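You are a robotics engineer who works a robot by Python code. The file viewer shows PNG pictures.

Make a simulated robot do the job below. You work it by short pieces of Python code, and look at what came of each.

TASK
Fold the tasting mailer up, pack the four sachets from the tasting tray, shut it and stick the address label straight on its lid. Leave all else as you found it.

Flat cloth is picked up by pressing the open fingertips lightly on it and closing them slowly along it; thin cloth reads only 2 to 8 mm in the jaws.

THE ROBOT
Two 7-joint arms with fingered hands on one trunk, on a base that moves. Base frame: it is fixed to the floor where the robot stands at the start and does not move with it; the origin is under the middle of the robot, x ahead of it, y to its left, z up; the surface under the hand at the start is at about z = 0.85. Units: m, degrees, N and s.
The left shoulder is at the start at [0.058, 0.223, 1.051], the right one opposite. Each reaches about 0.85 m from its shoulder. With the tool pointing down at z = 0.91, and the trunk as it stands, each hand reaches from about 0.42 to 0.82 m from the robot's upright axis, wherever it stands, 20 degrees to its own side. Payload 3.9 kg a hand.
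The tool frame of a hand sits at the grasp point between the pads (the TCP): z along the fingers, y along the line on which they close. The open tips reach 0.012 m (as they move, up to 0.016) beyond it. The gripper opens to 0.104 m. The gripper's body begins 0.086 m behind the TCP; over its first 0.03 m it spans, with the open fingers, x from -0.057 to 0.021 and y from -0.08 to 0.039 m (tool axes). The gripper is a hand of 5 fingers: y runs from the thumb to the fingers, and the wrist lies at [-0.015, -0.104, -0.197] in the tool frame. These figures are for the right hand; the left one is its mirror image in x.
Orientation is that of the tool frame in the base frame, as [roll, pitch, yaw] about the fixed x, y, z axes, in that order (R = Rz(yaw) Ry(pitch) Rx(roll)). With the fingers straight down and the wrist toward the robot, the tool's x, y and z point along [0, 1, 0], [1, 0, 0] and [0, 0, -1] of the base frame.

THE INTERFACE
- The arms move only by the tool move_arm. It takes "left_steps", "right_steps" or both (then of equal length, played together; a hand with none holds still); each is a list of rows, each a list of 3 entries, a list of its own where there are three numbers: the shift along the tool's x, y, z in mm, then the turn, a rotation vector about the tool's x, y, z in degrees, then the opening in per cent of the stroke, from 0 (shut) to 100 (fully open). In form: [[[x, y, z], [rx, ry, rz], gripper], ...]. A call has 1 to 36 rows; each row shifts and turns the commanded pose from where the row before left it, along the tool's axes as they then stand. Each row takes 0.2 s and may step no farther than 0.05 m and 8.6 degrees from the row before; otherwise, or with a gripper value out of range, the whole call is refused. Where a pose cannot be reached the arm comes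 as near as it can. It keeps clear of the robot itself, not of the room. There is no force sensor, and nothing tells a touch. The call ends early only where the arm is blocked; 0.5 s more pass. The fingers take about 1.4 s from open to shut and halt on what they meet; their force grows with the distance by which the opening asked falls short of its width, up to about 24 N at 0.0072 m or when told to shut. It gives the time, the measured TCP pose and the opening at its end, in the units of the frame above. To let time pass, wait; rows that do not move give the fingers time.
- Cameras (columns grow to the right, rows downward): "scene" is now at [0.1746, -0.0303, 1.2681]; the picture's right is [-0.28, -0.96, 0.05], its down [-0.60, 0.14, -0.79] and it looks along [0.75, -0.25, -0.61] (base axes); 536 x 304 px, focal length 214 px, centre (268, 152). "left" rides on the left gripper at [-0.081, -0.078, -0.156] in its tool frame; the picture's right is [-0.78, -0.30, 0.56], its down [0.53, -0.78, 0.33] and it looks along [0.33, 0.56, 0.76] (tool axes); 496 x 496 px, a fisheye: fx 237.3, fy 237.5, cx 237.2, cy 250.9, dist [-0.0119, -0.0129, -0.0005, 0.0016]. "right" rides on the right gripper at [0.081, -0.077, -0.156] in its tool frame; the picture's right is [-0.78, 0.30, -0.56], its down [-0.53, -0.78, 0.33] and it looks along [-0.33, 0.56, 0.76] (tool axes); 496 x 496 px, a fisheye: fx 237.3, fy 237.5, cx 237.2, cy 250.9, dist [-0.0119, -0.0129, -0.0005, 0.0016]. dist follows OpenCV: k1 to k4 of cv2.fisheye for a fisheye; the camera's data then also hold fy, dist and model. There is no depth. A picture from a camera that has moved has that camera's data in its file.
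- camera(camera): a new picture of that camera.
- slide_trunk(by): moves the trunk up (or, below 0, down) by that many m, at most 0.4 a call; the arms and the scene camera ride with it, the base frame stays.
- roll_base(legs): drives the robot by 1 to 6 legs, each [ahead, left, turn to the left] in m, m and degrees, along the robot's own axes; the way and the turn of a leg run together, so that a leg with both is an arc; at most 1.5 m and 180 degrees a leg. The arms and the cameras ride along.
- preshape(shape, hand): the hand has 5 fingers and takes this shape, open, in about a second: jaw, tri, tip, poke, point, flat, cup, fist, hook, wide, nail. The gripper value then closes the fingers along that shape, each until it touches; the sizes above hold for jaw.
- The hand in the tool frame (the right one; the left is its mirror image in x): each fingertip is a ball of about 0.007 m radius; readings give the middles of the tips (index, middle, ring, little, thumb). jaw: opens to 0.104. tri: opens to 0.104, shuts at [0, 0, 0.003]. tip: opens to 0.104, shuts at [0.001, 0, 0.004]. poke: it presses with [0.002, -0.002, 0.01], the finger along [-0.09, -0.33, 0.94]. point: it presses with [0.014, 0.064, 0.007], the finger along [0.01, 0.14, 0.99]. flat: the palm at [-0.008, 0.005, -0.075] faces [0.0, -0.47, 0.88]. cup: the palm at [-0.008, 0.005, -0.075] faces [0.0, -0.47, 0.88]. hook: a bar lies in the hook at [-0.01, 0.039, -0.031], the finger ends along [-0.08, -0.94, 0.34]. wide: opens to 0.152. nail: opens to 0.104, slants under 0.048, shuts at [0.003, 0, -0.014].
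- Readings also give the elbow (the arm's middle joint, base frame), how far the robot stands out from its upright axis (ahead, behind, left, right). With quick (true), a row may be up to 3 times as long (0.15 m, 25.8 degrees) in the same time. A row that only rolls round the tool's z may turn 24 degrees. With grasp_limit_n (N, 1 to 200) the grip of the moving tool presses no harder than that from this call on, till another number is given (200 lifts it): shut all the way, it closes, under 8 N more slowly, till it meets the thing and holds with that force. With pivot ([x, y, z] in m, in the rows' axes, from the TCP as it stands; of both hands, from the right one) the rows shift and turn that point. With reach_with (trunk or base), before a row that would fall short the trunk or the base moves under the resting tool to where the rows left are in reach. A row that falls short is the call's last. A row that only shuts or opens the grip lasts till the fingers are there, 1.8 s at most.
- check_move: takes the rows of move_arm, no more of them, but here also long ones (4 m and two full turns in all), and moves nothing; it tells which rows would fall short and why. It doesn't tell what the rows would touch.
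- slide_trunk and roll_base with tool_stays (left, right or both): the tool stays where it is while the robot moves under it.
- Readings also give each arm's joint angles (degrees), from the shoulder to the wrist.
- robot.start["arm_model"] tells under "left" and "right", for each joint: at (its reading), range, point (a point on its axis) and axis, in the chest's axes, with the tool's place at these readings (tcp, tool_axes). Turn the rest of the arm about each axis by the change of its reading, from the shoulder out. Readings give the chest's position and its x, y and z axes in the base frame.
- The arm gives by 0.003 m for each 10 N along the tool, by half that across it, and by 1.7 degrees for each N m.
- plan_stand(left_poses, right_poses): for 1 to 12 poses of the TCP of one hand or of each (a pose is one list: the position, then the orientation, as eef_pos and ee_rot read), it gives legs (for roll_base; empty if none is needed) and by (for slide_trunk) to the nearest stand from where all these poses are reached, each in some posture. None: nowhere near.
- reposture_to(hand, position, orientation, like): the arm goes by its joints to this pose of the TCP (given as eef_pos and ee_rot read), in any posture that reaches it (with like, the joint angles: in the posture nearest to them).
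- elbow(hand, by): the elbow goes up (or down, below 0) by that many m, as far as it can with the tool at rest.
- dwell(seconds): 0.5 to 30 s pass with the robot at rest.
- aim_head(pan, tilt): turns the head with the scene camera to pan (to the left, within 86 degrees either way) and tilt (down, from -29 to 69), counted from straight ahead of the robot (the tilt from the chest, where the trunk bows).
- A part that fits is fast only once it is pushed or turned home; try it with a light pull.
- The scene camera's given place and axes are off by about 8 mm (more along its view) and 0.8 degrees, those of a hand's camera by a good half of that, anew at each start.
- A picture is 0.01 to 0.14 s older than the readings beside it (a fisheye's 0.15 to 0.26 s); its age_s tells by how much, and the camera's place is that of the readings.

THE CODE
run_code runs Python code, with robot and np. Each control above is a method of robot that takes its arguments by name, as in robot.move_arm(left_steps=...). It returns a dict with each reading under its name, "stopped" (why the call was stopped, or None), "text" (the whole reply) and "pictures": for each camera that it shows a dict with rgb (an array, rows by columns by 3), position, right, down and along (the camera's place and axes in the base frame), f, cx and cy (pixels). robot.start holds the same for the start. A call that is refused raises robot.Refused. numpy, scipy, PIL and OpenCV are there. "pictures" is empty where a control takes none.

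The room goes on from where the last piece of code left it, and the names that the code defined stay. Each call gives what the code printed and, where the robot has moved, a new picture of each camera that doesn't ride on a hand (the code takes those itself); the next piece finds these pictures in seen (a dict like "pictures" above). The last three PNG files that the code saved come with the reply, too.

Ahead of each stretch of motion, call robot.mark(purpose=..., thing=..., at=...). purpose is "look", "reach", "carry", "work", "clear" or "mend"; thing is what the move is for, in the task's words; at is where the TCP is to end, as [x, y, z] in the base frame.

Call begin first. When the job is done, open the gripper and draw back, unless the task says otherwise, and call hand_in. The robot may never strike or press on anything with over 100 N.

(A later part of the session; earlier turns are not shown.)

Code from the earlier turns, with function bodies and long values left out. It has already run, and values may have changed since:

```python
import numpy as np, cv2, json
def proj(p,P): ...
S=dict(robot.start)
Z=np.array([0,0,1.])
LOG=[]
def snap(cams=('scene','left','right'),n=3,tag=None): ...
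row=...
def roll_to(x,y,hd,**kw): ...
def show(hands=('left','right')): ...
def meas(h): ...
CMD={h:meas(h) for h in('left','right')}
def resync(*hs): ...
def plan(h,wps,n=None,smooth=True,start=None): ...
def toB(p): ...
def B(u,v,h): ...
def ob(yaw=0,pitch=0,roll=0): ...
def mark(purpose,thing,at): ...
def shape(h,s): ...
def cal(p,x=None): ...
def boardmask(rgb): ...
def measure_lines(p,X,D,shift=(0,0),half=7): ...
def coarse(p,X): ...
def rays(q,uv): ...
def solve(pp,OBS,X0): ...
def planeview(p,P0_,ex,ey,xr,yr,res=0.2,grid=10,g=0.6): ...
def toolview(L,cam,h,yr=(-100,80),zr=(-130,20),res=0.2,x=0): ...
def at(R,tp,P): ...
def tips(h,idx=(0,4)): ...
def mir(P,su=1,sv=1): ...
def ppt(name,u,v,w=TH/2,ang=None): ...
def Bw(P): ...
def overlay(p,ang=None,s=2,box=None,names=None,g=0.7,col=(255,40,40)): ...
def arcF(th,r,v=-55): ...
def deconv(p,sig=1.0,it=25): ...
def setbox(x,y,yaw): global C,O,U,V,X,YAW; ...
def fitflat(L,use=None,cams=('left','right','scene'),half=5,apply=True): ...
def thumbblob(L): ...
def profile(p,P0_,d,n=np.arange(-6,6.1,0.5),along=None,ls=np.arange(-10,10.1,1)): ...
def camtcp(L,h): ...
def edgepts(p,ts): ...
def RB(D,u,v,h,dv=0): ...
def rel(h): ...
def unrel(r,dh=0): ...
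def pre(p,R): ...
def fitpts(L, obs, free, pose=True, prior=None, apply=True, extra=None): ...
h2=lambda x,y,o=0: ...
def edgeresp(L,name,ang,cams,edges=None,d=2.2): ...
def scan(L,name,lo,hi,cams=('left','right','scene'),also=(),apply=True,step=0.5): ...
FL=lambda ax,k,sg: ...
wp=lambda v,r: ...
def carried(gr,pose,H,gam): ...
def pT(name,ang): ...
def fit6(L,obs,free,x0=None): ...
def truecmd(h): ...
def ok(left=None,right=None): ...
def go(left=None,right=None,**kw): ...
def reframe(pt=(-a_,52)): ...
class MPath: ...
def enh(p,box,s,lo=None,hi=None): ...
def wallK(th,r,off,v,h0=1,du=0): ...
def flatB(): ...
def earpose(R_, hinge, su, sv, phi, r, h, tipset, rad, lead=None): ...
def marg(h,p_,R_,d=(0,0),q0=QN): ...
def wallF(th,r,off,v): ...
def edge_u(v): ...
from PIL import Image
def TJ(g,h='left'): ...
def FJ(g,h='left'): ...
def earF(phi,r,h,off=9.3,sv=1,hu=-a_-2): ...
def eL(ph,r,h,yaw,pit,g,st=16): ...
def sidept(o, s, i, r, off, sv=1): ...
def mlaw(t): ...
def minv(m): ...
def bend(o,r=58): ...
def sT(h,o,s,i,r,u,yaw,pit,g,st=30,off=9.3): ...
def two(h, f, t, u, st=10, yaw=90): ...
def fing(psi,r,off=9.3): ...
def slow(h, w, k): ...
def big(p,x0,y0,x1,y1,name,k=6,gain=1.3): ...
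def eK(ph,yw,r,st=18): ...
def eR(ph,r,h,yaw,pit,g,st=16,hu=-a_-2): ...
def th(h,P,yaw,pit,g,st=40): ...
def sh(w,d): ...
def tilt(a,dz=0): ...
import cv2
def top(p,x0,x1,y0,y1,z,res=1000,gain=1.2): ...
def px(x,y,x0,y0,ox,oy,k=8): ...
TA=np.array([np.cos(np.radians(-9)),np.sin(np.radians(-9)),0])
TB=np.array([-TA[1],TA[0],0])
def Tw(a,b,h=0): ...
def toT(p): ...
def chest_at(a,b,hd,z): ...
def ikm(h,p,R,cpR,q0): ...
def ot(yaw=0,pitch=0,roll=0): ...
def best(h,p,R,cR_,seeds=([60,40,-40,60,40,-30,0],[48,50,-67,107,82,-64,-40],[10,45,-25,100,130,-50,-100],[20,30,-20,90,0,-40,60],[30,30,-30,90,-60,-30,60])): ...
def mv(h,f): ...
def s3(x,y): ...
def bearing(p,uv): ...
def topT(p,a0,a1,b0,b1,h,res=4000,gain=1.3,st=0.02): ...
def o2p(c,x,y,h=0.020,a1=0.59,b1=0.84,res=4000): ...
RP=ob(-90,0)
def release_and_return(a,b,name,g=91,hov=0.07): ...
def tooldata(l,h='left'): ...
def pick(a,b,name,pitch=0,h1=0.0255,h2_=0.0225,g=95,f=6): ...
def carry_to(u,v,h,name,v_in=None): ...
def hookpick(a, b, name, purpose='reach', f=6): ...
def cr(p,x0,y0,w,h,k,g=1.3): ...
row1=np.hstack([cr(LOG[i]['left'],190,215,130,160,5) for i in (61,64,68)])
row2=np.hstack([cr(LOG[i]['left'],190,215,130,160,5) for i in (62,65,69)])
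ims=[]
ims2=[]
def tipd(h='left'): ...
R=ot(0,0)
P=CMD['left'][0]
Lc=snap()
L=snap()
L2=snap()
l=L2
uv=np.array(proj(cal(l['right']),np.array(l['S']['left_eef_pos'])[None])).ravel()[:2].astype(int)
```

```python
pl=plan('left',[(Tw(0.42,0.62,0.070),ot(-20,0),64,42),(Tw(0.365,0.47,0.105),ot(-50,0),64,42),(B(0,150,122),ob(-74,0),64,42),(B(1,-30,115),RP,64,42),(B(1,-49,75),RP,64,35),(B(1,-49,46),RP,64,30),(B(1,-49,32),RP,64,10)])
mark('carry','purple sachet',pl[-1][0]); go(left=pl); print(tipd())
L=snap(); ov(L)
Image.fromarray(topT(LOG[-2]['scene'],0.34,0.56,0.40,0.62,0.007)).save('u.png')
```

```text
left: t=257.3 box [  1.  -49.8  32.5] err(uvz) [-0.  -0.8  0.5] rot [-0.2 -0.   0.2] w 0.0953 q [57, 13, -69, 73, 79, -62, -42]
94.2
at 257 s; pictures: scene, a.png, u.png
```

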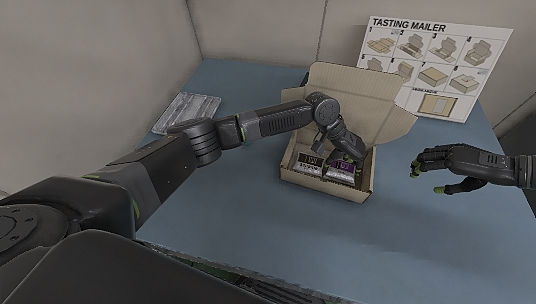

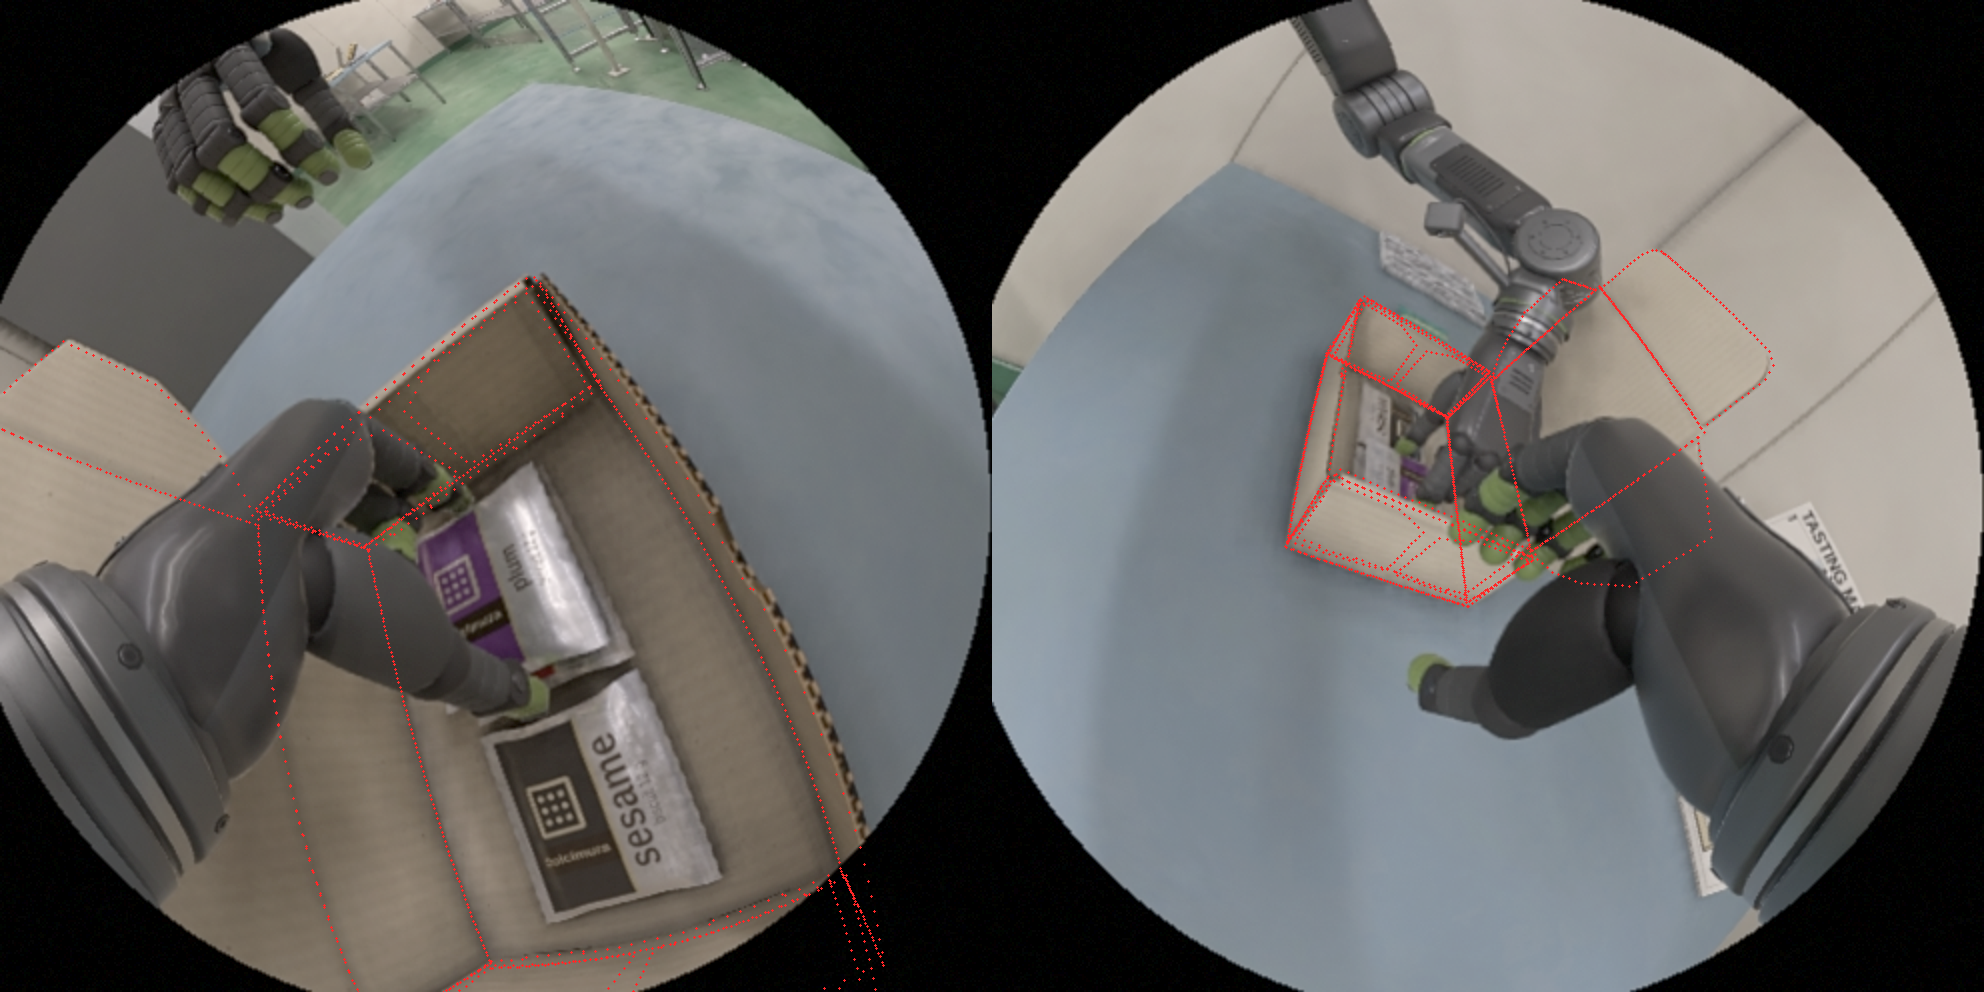

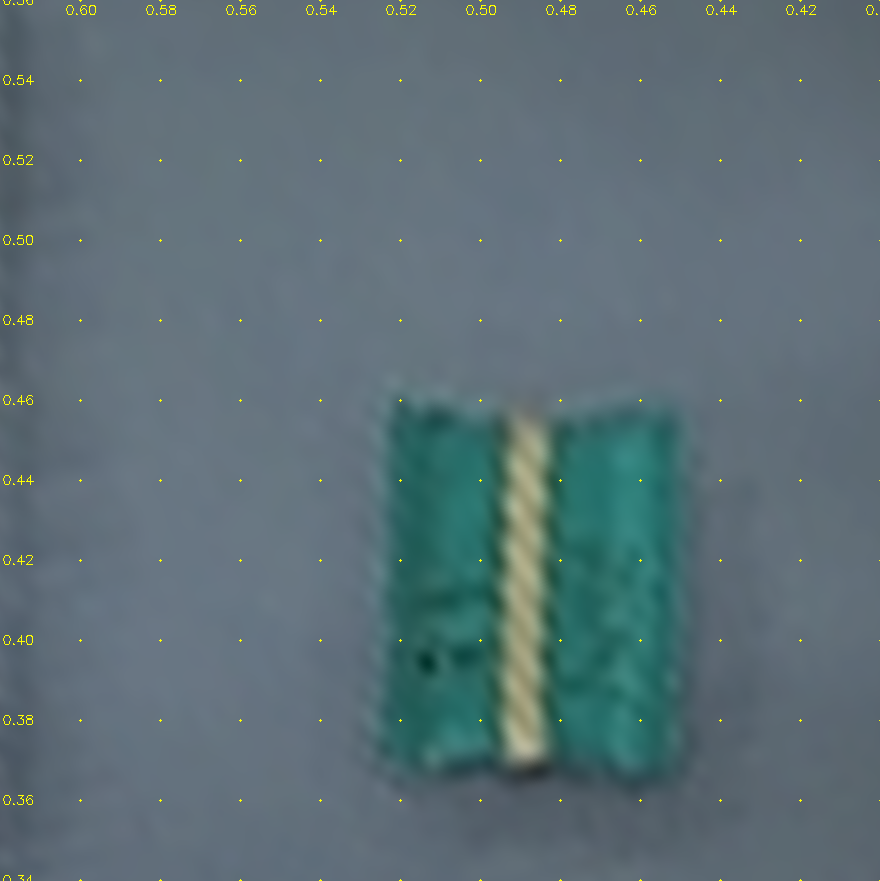

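```python
p,R=CMD['left']; q=toB(p)
pl=slow('left',[(p+Z*0.001,R,93),(p+Z*0.002,R,93)],[3,2])
pl+=plan('left',[(B(q[0],q[1],75),R,93,35),(B(q[0],q[1]+15,120),R,93,46)],start=pl[-1])
mark('clear','purple sachet',pl[-1][0]); go(left=pl)
mark('mend','green sachet',Tw(0.413,0.479,0.0135))
shape('left','jaw')
pl=plan('left',[(B(-12,130,130),ob(-68,0),100,46),(Tw(0.355,0.455,0.115),ot(-28,0),100,46),(Tw(0.411,0.480,0.055),ot(-1,0),100,40)])
go(left=pl); print(toT(S['left_elbow']).round(3))
L=snap()
Image.fromarray(topT(L['left'],0.32,0.52,0.40,0.58,0.008)).save('u.png'); ov(L)
```

```text
left: t=259.5 box [  1.5 -33.  119.3] err(uvz) [ 0.5  1.  -0.7] rot [-0.2 -0.   0.2] w 0.0942 q [64, 17, -66, 82, 83, -70, -35]
left jaw 0.0958 [[-0.0063, 0.0588, 0.0013], [0.0109, 0.0542, 0.0038], [0.0282, 0.0514, 0.0018], [0.0431, 0.0478, -0.0141], [0.0008, -0.0585, 0.0026]]
left: t=263.9 box [ 51.  298.   55.2] err(uvz) [1.2 1.8 0.2] rot [-0.1 -0.   0.3] w 0.0966 q [44, 53, -56, 102, 36, -66, 52]
[0.087 0.704 0.257]
at 265 s; pictures: scene, u.png, a.png
```

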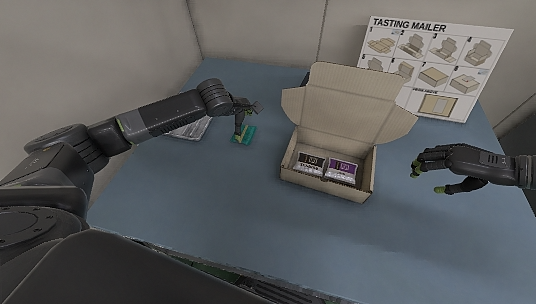

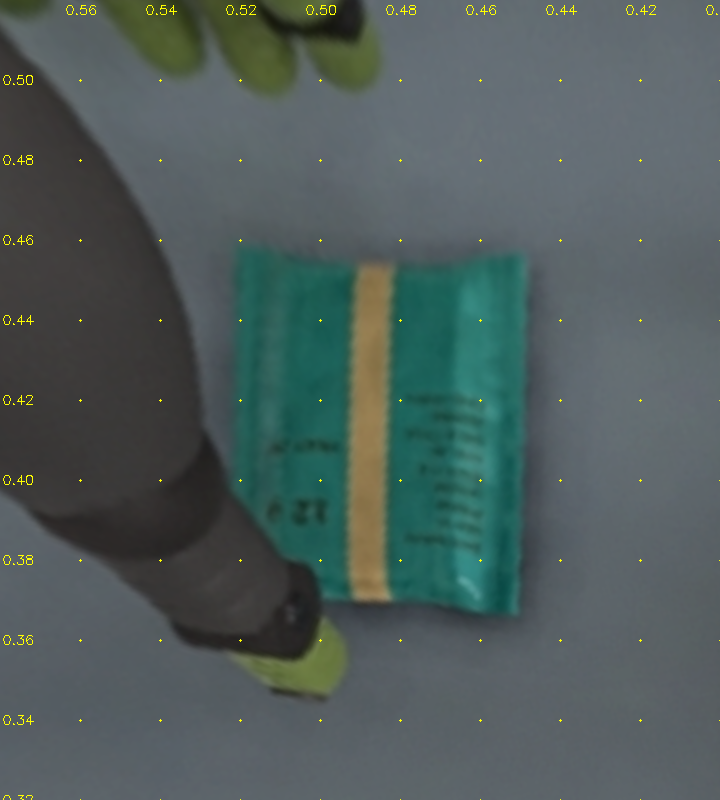

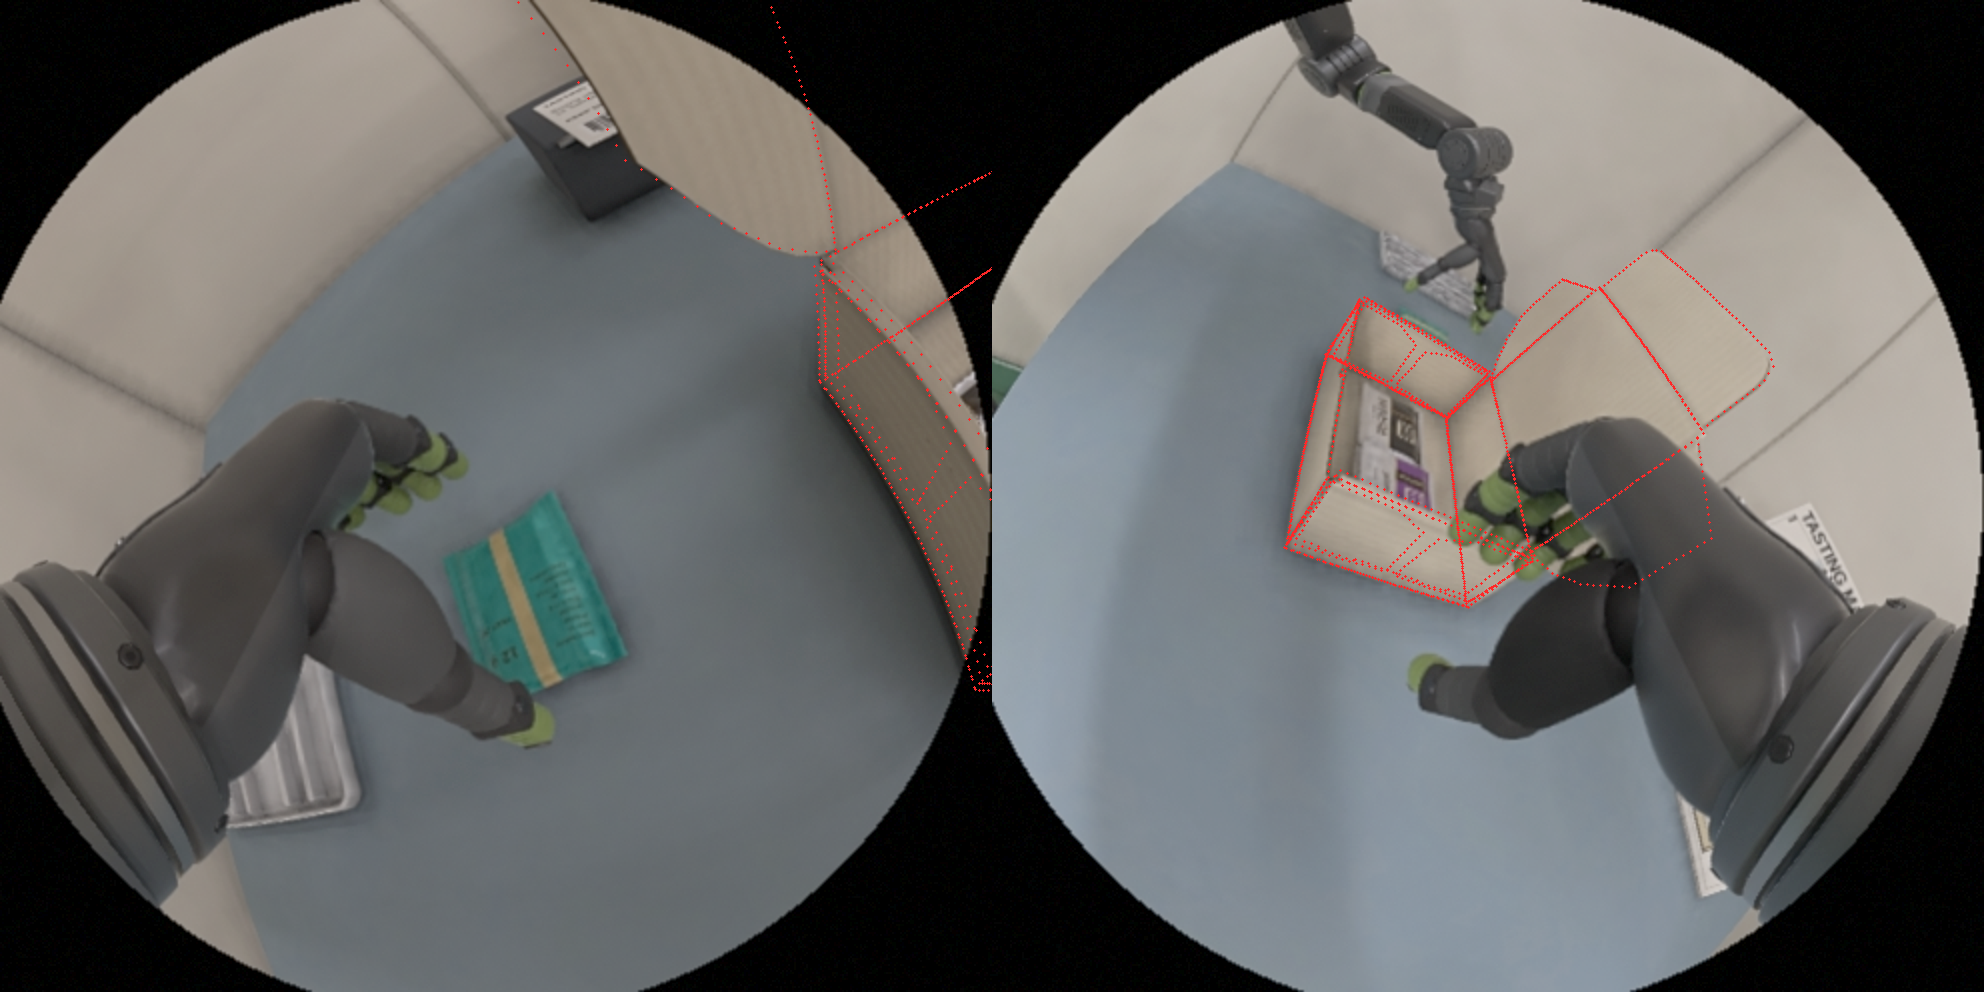

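```python
R=ot(-1,-0.7); P=Tw(0.4108,0.4797,0.0132)
mark('mend','green sachet',P)
go(left=slow('left',[(P+Z*0.012,R,97),(P,R,95)],[2,2])); tips('left',(0,1,2,4))
go(left=slow('left',[(P,R,64),(P,R,64)],[1,5]),grasp_limit_n=8); print(tipd()); tips('left',(0,1,2,4))
Lc=snap()
mark('carry','green sachet',B(0,49,32))
go(left=slow('left',[(P+Z*0.010,R,64),(P+Z*0.032-TA*0.004,R,64)],[2,2])); print(tipd()); tips('left',(0,1,2,4))
L=snap()
Image.fromarray(np.hstack([cr(l['left'],170,190,190,200,5) for l in (Lc,L)])).save('t.png')
```

```text
left: t=266.0 box [ 49.4 297.2  13.4] err(uvz) [-0.3  1.2  0.2] rot [ 0.  -0.   0.1] w 0.0956 q [41, 51, -57, 97, 33, -61, 52]
    left idx tool [-6.6 55.9  2.9] box [105.6 295.2   9.8]
    left mid tool [11.5 57.3  5. ] box [105.5 313.3   7.7]
    left ring tool [26.9 56.5  1.4] box [103.5 328.6  11.3]
    left thumb tool [  0.1 -57.1   2.2] box [ -7.6 292.6  11.9]
left: t=267.8 box [ 50.  297.3  17.5] err(uvz) [0.3 1.4 4.3] rot [-0.3 -0.2  0.1] w 0.0708 q [41, 51, -56, 97, 33, -61, 52]
82.4
    left idx tool [-6.4 42.2  5.1] box [ 92.5 294.4  12.1]
    left mid tool [11.1 43.9  3.4] box [ 92.8 312.   13.7]
    left ring tool [27.1 40.6  0.8] box [ 88.2 327.6  16.2]
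    left thumb tool [  0.2 -40.2   2.4] box [  9.9 294.2  15.4]
left: t=269.6 box [ 45.2 296.9  47.2] err(uvz) [-0.5  1.4  2. ] rot [-0.2 -0.2  0.1] w 0.0671 q [43, 52, -55, 101, 35, -65, 51]
80.2
    left idx tool [-6.1 40.   4.4] box [ 85.5 294.1  42.5]
    left mid tool [10.5 40.2  4.7] box [ 84.4 310.6  42.1]
    left ring tool [26.2 41.1  1. ] box [ 84.  326.4  45.7]
    left thumb tool [  0.2 -40.2   2.4] box [  5.1 293.8  45.2]
at 270 s; pictures: scene, t.png
```

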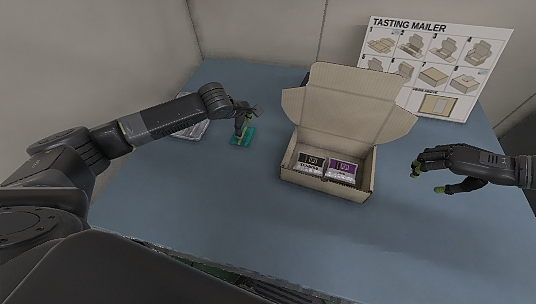

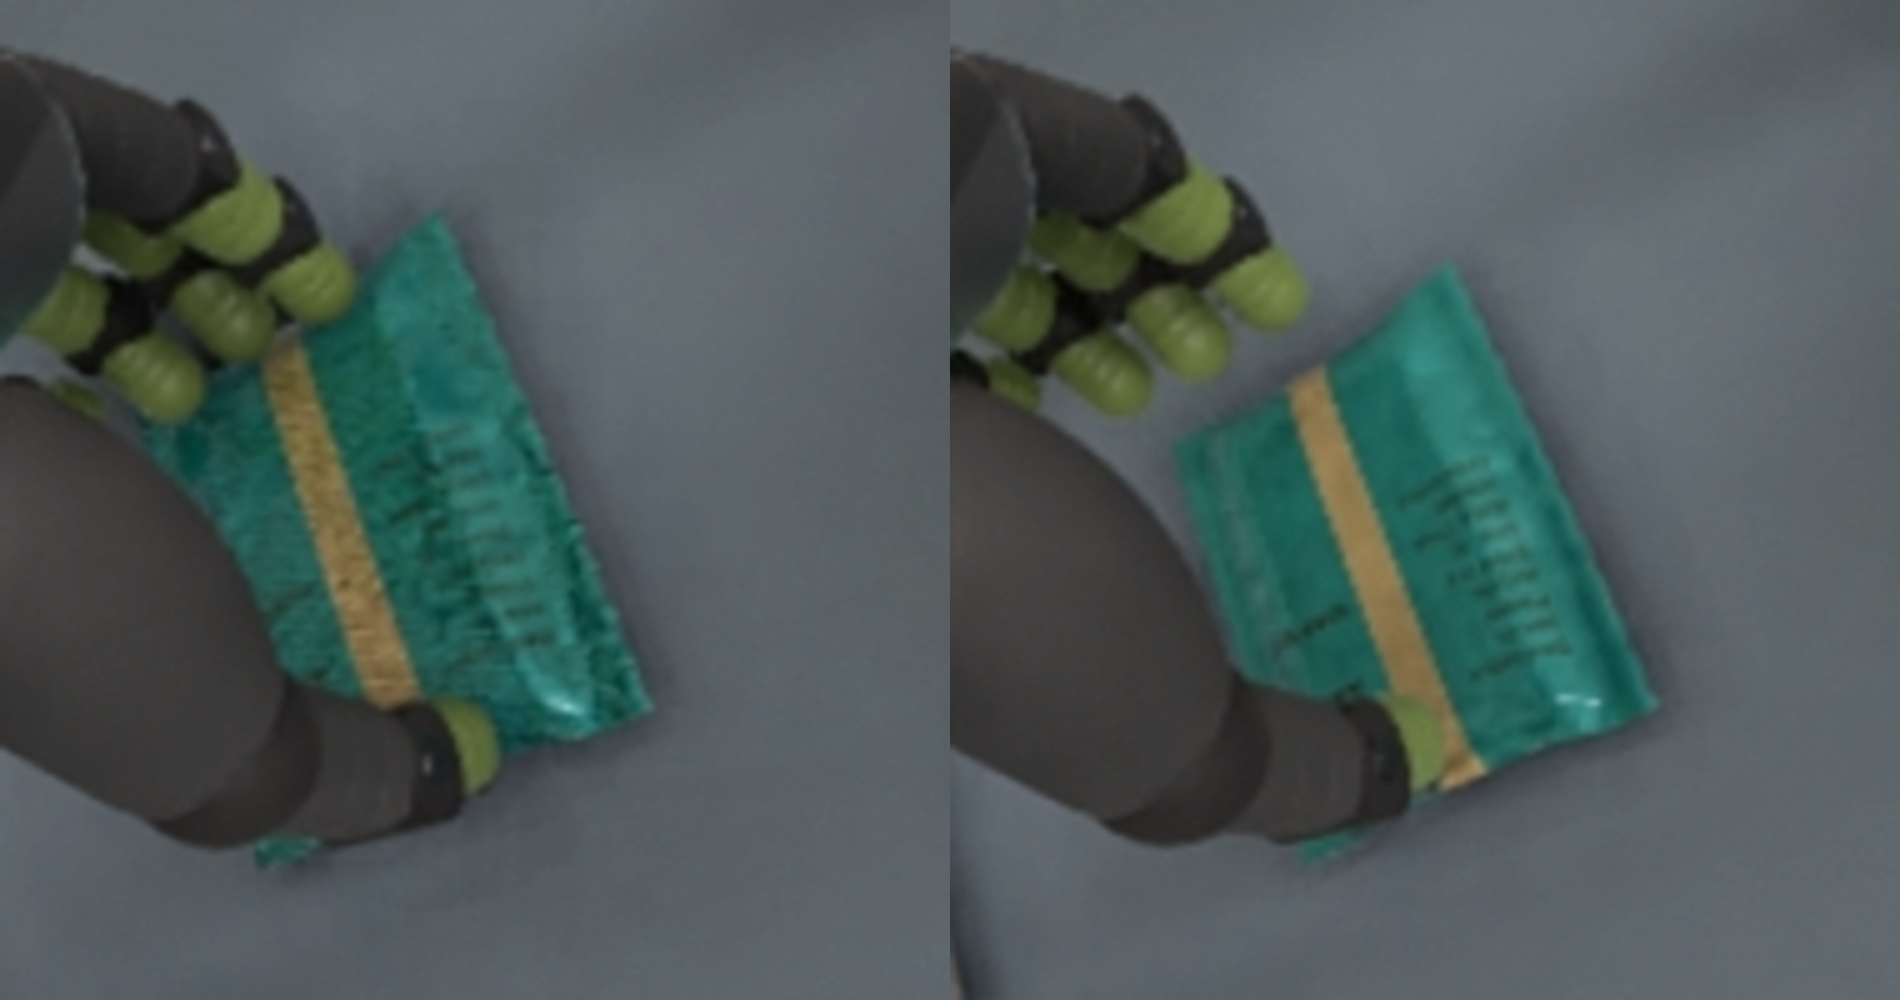

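```python
Image.fromarray(topT(L['left'],0.32,0.52,0.40,0.58,0.007)).save('u.png')
R=ot(-1,-0.7); P=Tw(0.4108,0.478,0.0142)
mark('mend','green sachet',Tw(0.03,0.44,0.0145))
pl=slow('left',[(P+Z*0.026,R,92),(P+Z*0.008,R,96),(P,R,96)],[2,2,2])
pl+=plan('left',[(Tw(0.385,0.478,0.0142),R,96,12),(Tw(0.295,0.470,0.0142),R,96,24)],start=pl[-1])
go(left=pl); tips('left',(0,1,2,4))
L=snap(); Image.fromarray(topT(L['left'],0.21,0.41,0.38,0.56,0.007)).save('v.png')
```

```text
left: t=272.7 box [-65.  275.5  14.3] err(uvz) [-0.4  0.4  0.1] rot [-0.2 -0.3  0.1] w 0.0968 q [28, 61, -56, 121, 22, -67, 67]
    left idx tool [-5.3 56.5  2.9] box [ -8.3 274.8  11. ]
    left mid tool [11.  57.8  3.8] box [ -8.4 291.1  10.1]
    left ring tool [27.4 56.7 -0.3] box [-10.8 307.4  14.1]
    left thumb tool [  0.5 -58.2   2.3] box [-123.1  271.2   12.4]
at 273 s; pictures: scene, u.png, v.png
```

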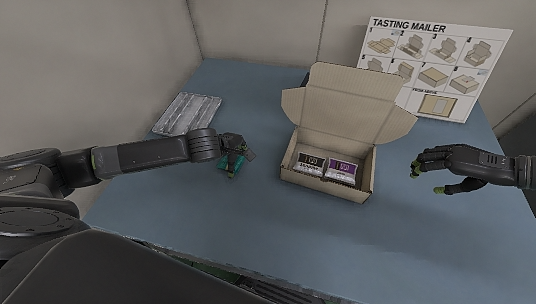

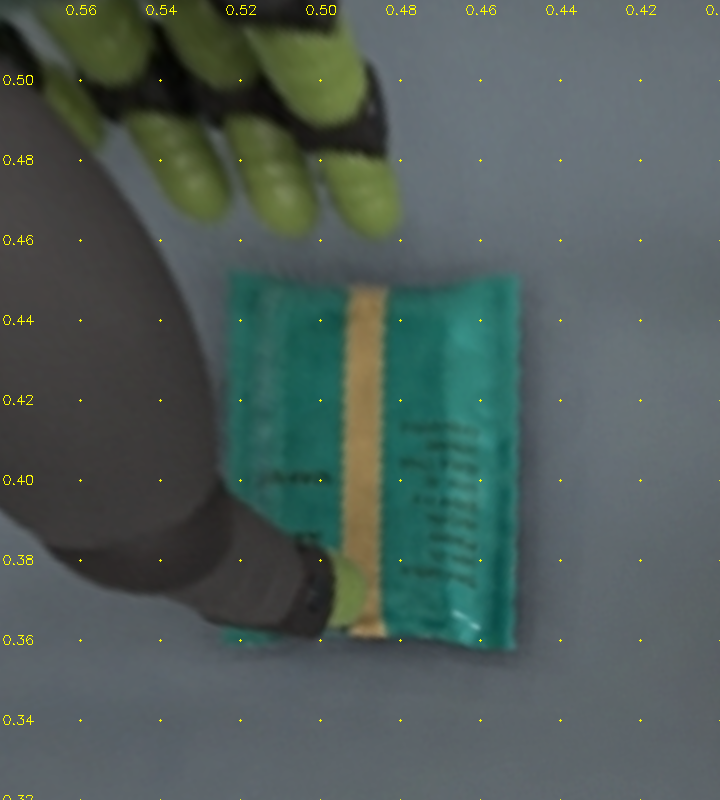

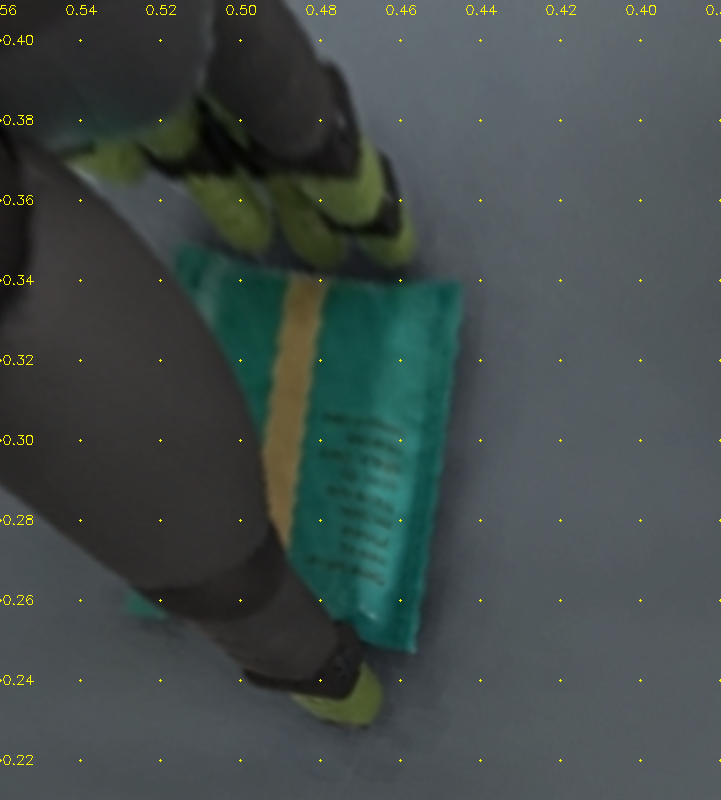

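```python
mark('mend','green sachet',Tw(0.03,0.48,0.0145))
go(left=slow('left',[(Tw(0.2955,0.479,0.0142),R,96)],[2]))
t=Tw(-0.375,0.250); r=roll_to(t[0],t[1],-15.0); resync(); show(); print(toT(np.r_[S['robot x, y, heading'][:2],0]).round(3),(toT(meas('left')[0])*1000).round(1))
L=snap(); Image.fromarray(topT(L['left'],-0.04,0.16,0.39,0.57,0.007)).save('v.png'); Image.fromarray(topT(L['left'],-0.04,0.16,0.30,0.57,0.0,res=3000)).save('u.png')
```

```text
left: t=273.3 box [-65.  284.   14.5] err(uvz) [ 0.  -0.1  0.3] rot [-0.2 -0.2  0.1] w 0.0968 q [28, 62, -56, 121, 23, -65, 67]
t 282.9 stopped: None base [-0.0106, 0.0316, -15.0] chest [-0.0369, 0.0444, 1.2525]
  left [0.4473, 0.1976, 0.8643] [-179.5, 0.2, 80.0] w 0.0968 jaw q [27.9, 62.1, -55.8, 120.8, 22.9, -65.3, 66.6]
  right [0.3344, -0.2948, 0.9906] [162.1, 0.0, 150.2] w 0.0466 jaw q [37.9, 65.6, -43.0, 102.2, 116.4, -57.2, -60.7]
[-0.377  0.246 -0.85 ] [ 49.6 481.3  14.8]
at 283 s; pictures: scene, v.png, u.png
```

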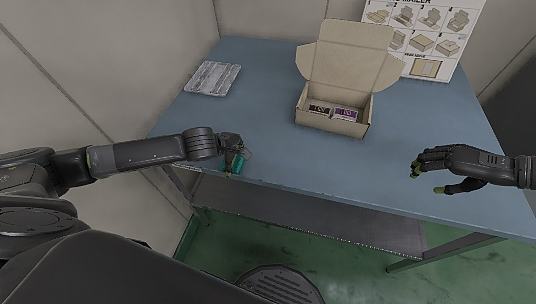

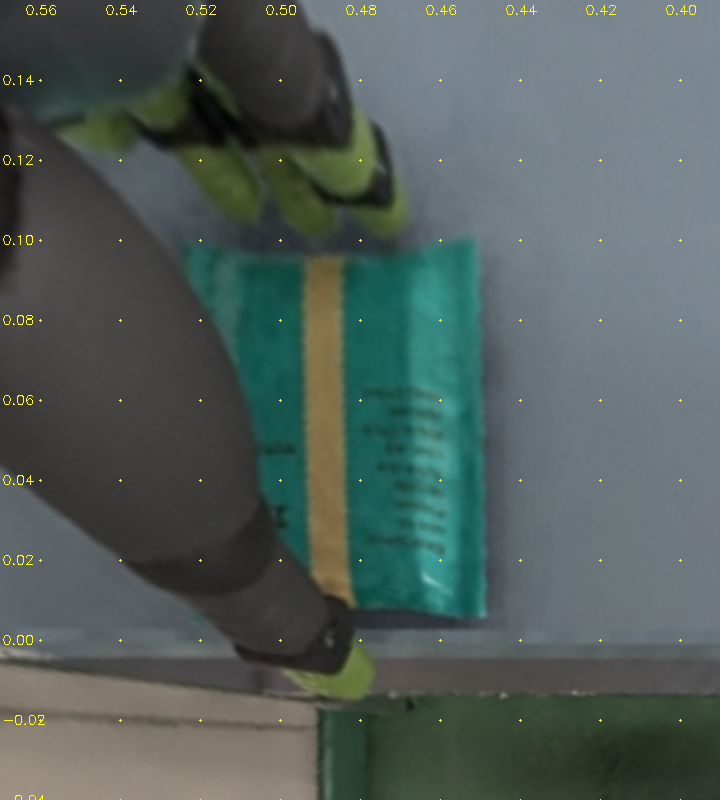

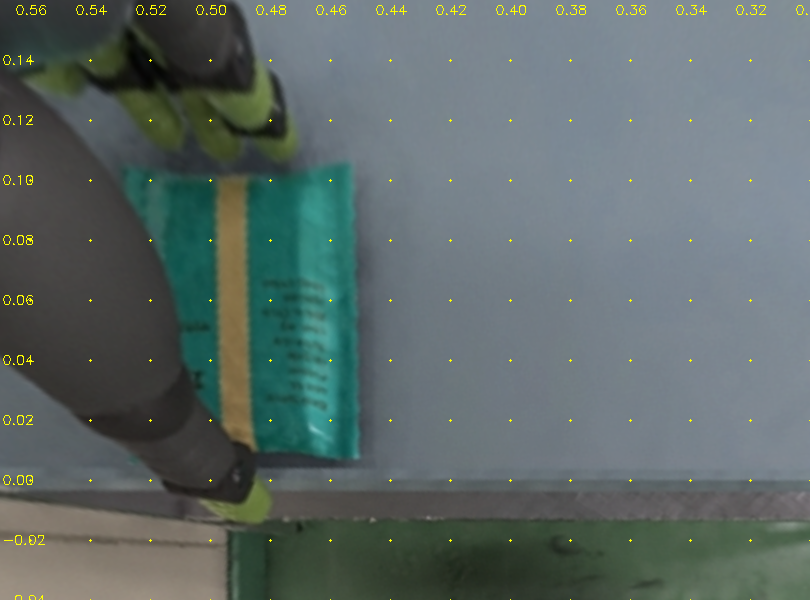

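```python
show()
L=snap()
print(L.keys())
```

```text
t 282.9 stopped: None base [-0.0106, 0.0316, -15.0] chest [-0.0369, 0.0444, 1.2525]
  left [0.4473, 0.1976, 0.8643] [-179.5, 0.2, 80.0] w 0.0968 jaw q [27.9, 62.1, -55.8, 120.8, 22.9, -65.3, 66.6]
  right [0.3344, -0.2948, 0.9906] [162.1, 0.0, 150.2] w 0.0466 jaw q [37.9, 65.6, -43.0, 102.2, 116.4, -57.2, -60.7]
dict_keys(['scene', 'left', 'right', 'S'])
at 283 s; pictures: none, as the robot has not moved
```

```python
Image.fromarray(cv2.resize(L['scene']['rgb'],None,fx=2,fy=2,interpolation=cv2.INTER_CUBIC)).save('s.png')
Image.fromarray(cv2.resize(L['left']['rgb'],None,fx=2,fy=2,interpolation=cv2.INTER_CUBIC)).save('l.png')
Image.fromarray(cv2.resize(L['right']['rgb'],None,fx=2,fy=2,interpolation=cv2.INTER_CUBIC)).save('r.png')
print(tipd('left'))
print(TJ(48),FJ(48),TJ(96),FJ(96))
print(np.round(ot(0,0,0),3)); print(np.round(ot(-90,30,0),3)); print(np.round(ot(0,30,0),3)); print(np.round(ot(0,0,30),3))
print(TA,TB)
```

```text
114.7
[  0.   -32.96   2.8 ] [11.   31.96  4.  ] [  0.   -57.92   2.8 ] [11.   56.92  4.  ]
[[ 0.156  0.988  0.   ]
 [ 0.988 -0.156  0.   ]
 [ 0.     0.    -1.   ]]
[[ 0.988 -0.135 -0.078]
 [-0.156 -0.855 -0.494]
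 [ 0.     0.5   -0.866]]
[[ 0.156  0.855  0.494]
 [ 0.988 -0.135 -0.078]
 [ 0.     0.5   -0.866]]
[[ 0.135  0.988  0.078]
 [ 0.855 -0.156  0.494]
 [ 0.5    0.    -0.866]]
[ 0.98768834 -0.15643447  0.        ] [0.15643447 0.98768834 0.        ]
at 283 s; pictures: s.png, l.png, r.png
```

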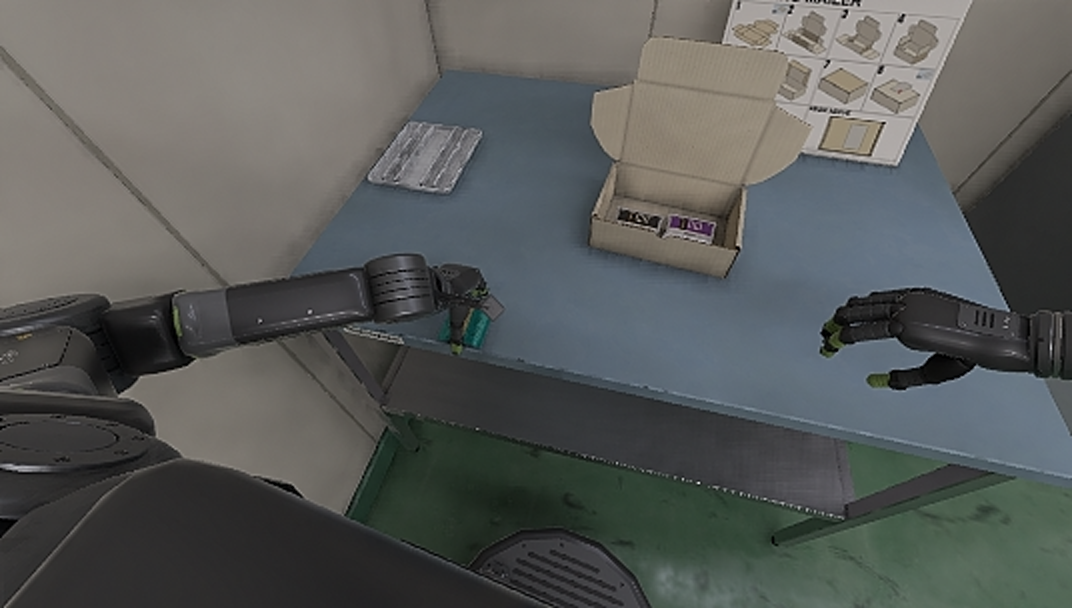

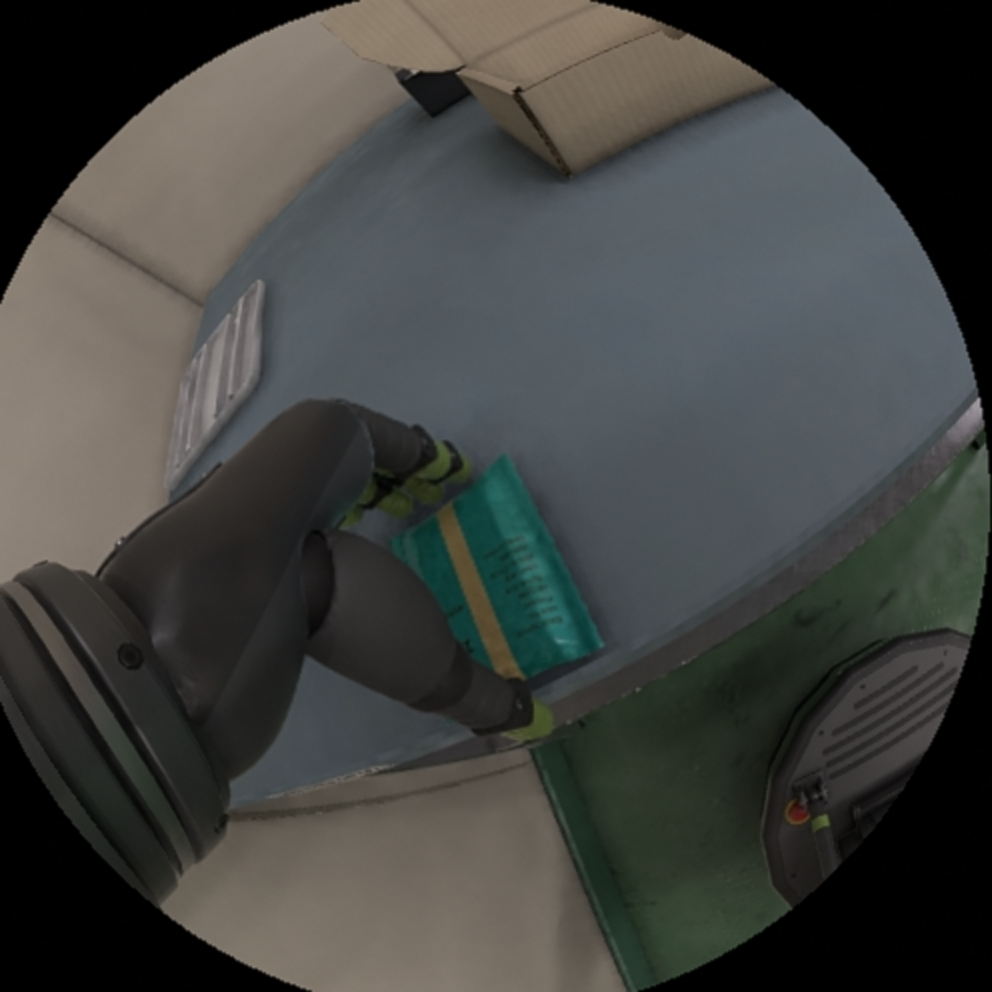

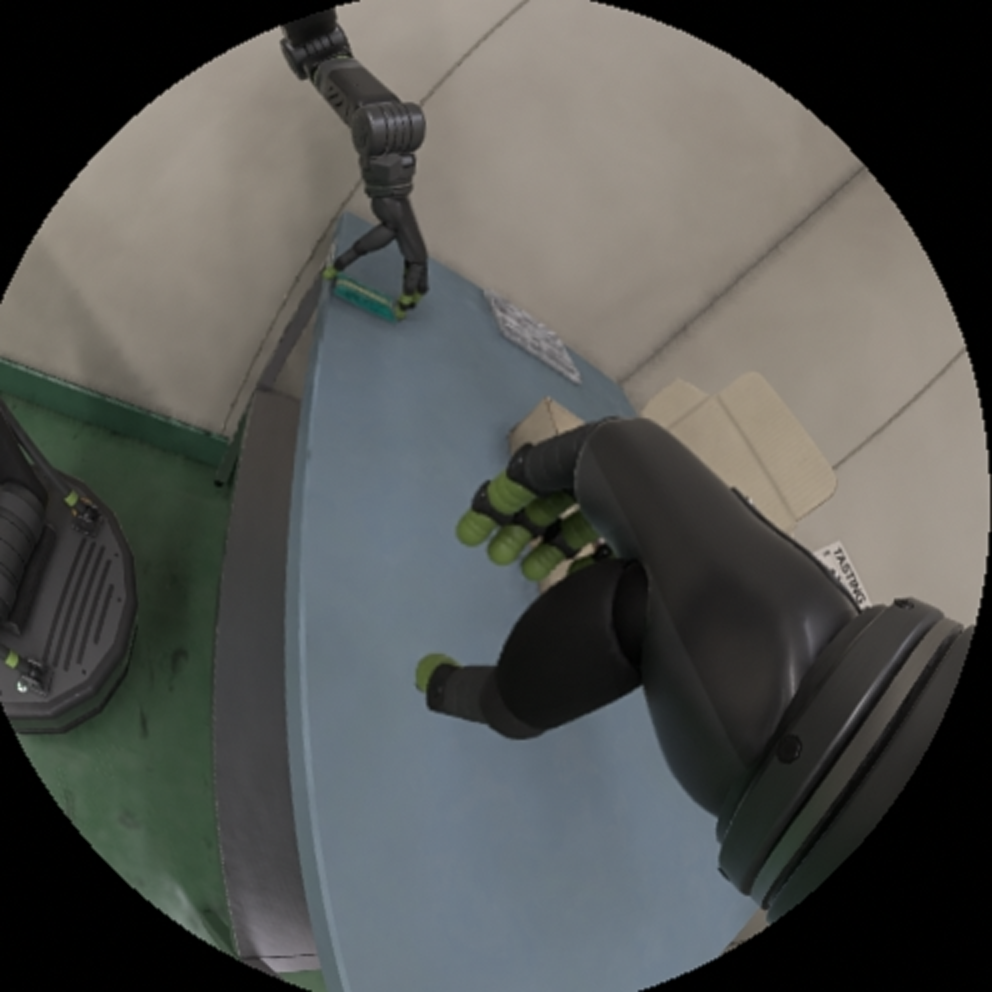

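```python
print(S.keys())
cRn=chest_at(-0.377,0.246,-15,1.2525)
print(cRn)
import itertools
for ab in (-0.377,-0.45):
  cR_=chest_at(ab,0.246,-15,1.2525)
  for yaw in (-30,-45,-60,-75,-85):
    row=[]
    for pit in (42,52,62,72):
        p=Tw(-0.014,0.50,0.0065); R=ot(yaw,pit,0)
        r=best('left',p,R,cR_)
        row.append(r)
    print(ab,yaw,[ (np.round(x[0],1) if np.isscalar(x[0]) else np.round(x[0])) for x in row])
print(row[0])
```

```text
dict_keys(['stopped', 'text', 'time_s', 'left_eef_pos', 'left_ee_rot', 'left_gripper_width', 'left_shape', 'left_fingertips', 'left_joint angles', 'left_elbow', 'right_eef_pos', 'right_ee_rot', 'right_gripper_width', 'right_shape', 'right_fingertips', 'right_joint angles', 'right_elbow', 'trunk travel left (down, up)', 'robot x, y, heading', 'stands out', 'chest position', 'chest axes', 'head pan, tilt', 'pictures', 'arm_model', "left joints allow a turn about the tool's z of", "right joints allow a turn about the tool's z of", 'left hand out of reach, approached as far as the arm can', 'cut short'])
(array([-0.03603913,  0.04315064,  1.2525    ]), array([[ 9.13543903e-01,  4.06736643e-01, -1.68545281e-03],
       [-4.06735951e-01,  9.13545458e-01,  7.50411940e-04],
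       [ 1.84495779e-03,  0.00000000e+00,  9.99998298e-01]]))
Traceback (most recent call last):
  File "code137", line 13, in <module>
    print(ab,yaw,[ (np.round(x[0],1) if np.isscalar(x[0]) else np.round(x[0])) for x in row])
                    ~~~~~~~~^^^^^^^^
numpy._core._exceptions._UFuncNoLoopError: ufunc 'multiply' did not contain a loop with signature matching types (dtype('<U1'), dtype('float64')) -> None
at 283 s; pictures: none, as the robot has not moved
```

```python
print(S['chest axes'],S['chest position'])
for ab in (-0.377,-0.45):
  cR_=chest_at(ab,0.246,-6,1.2525)
  for yaw in (-30,-45,-60,-75,-85):
    for pit in (42,55,68):
        p=Tw(-0.014,0.50,0.0065); R=ot(yaw,pit,0)
        r=best('left',p,R,cR_)
        print(ab,yaw,pit,r)
```

```text
[[0.9665, -0.2567, -0.003], [0.2567, 0.9665, 0.0001], [0.0029, -0.0008, 1.0]] [-0.0369, 0.0444, 1.2525]
-0.377 -30 42 32(j4) el[-0.30,0.78,0.31] [-1, 77, -63, 112, 83, 43, -29]
-0.377 -30 55 41(j4) el[-0.31,0.77,0.28] [-2, 71, -64, 103, 69, 57, -20]
-0.377 -30 68 50(j6) el[-0.34,0.74,0.22] [-13, 59, -48, 91, 52, 65, -10]
-0.377 -45 42 40(j4) el[-0.33,0.78,0.30] [-19, 73, -34, 104, 39, 32, 9]
-0.377 -45 55 48(j1) el[-0.34,0.76,0.26] [-18, 65, -34, 94, 32, 48, 13]
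-0.377 -45 68 51(j1) el[-0.35,0.73,0.21] [-15, 55, -34, 83, 25, 64, 16]
-0.377 -60 42 49(j4) el[-0.27,0.78,0.32] [22, 77, -76, 95, 27, 45, 24]
-0.377 -60 55 53(j6) el[-0.27,0.77,0.29] [18, 71, -76, 85, 31, 62, 20]
-0.377 -60 68 41(j6) el[-0.35,0.70,0.17] [-13, 45, -15, 72, -9, 74, 46]
-0.377 -75 42 59(j6) el[-0.27,0.77,0.28] [12, 70, -54, 85, -6, 56, 49]
-0.377 -75 55 43(j6) el[-0.29,0.74,0.23] [4, 60, -40, 73, -7, 72, 48]
-0.377 -75 68 27(j6) el[-0.29,0.70,0.18] [4, 49, -33, 60, -8, 88, 48]
-0.377 -85 42 48(j6) el[-0.25,0.76,0.28] [25, 68, -64, 77, -12, 67, 52]
-0.377 -85 55 33(j6) el[-0.25,0.73,0.23] [17, 58, -52, 65, -10, 82, 50]
-0.377 -85 68 17(j6) el[-0.24,0.69,0.19] [17, 48, -47, 50, -9, 98, 49]
-0.45 -30 42 40(j4) el[-0.44,0.73,0.20] [-21, 52, -12, 104, 18, 10, 23]
-0.45 -30 55 49(j4) el[-0.39,0.75,0.24] [-5, 62, -44, 95, 58, 42, -8]
-0.45 -30 68 50(j1) el[-0.45,0.68,0.15] [-16, 39, -15, 83, 17, 48, 18]
-0.45 -45 42 49(j4) el[-0.34,0.77,0.29] [18, 72, -66, 95, 43, 32, 14]
-0.45 -45 55 59(j4) el[-0.35,0.75,0.25] [9, 65, -57, 85, 38, 49, 15]
-0.45 -45 68 55(j6) el[-0.42,0.66,0.13] [-10, 35, -6, 73, -14, 60, 46]
-0.45 -60 42 61(j4) el[-0.34,0.76,0.27] [14, 67, -51, 83, 1, 43, 49]
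-0.45 -60 55 56(j6) el[-0.36,0.73,0.21] [4, 55, -34, 73, -4, 59, 49]
-0.45 -60 68 40(j6) el[-0.36,0.68,0.16] [4, 43, -24, 59, -9, 75, 49]
-0.45 -75 42 54(j6) el[-0.29,0.74,0.27] [32, 63, -67, 70, -7, 61, 54]
-0.45 -75 55 38(j6) el[-0.30,0.71,0.22] [23, 54, -52, 57, -7, 77, 52]
-0.45 -75 68 21(j6) el[-0.28,0.67,0.18] [23, 42, -44, 40, -8, 94, 51]
-0.45 -85 42 41(j6) el[-0.26,0.72,0.26] [40, 58, -74, 60, -11, 74, 56]
-0.45 -85 55 25(j6) el[-0.26,0.69,0.22] [34, 49, -63, 44, -10, 90, 53]
-0.45 -85 68 x9 el[-0.22,0.60,0.18] [36, 29, -7, 10, 123, -115, -125]
at 283 s; pictures: none, as the robot has not moved
```

```python
resync()
p=Tw(0.0116,0.4813,0.0148)
mark('mend','green sachet',p)
rows=slow('left',[(p,ot(-1,-0.7),96)],[6])
r=go(left=rows)
show(('left',))
L=snap()
print(np.round(toT(S['left_eef_pos']),4))
A=topT(L['left'],-0.08,0.12,0.40,0.58,0.0065)
Image.fromarray(A).save('a.png')
Image.fromarray(cv2.resize(L['left']['rgb'],None,fx=2,fy=2,interpolation=cv2.INTER_CUBIC)).save('l.png')
```

```text
left: t=284.5 box [-348.6  257.2   14.4] err(uvz) [-0.8 -1.5 -0.4] rot [-0.2 -0.3  0. ] w 0.0968 q [23, 65, -56, 127, 18, -66, 71]
t 284.5 stopped: None base [-0.0106, 0.0317, -15.0] chest [-0.0369, 0.0443, 1.2525]
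  left [0.4086, 0.2023, 0.8639] [-179.6, 0.2, 80.0] w 0.0968 jaw q [23.2, 65.4, -56.0, 127.3, 18.5, -66.5, 71.4]
[0.0107 0.4799 0.0144]
at 285 s; pictures: scene, a.png, l.png
```

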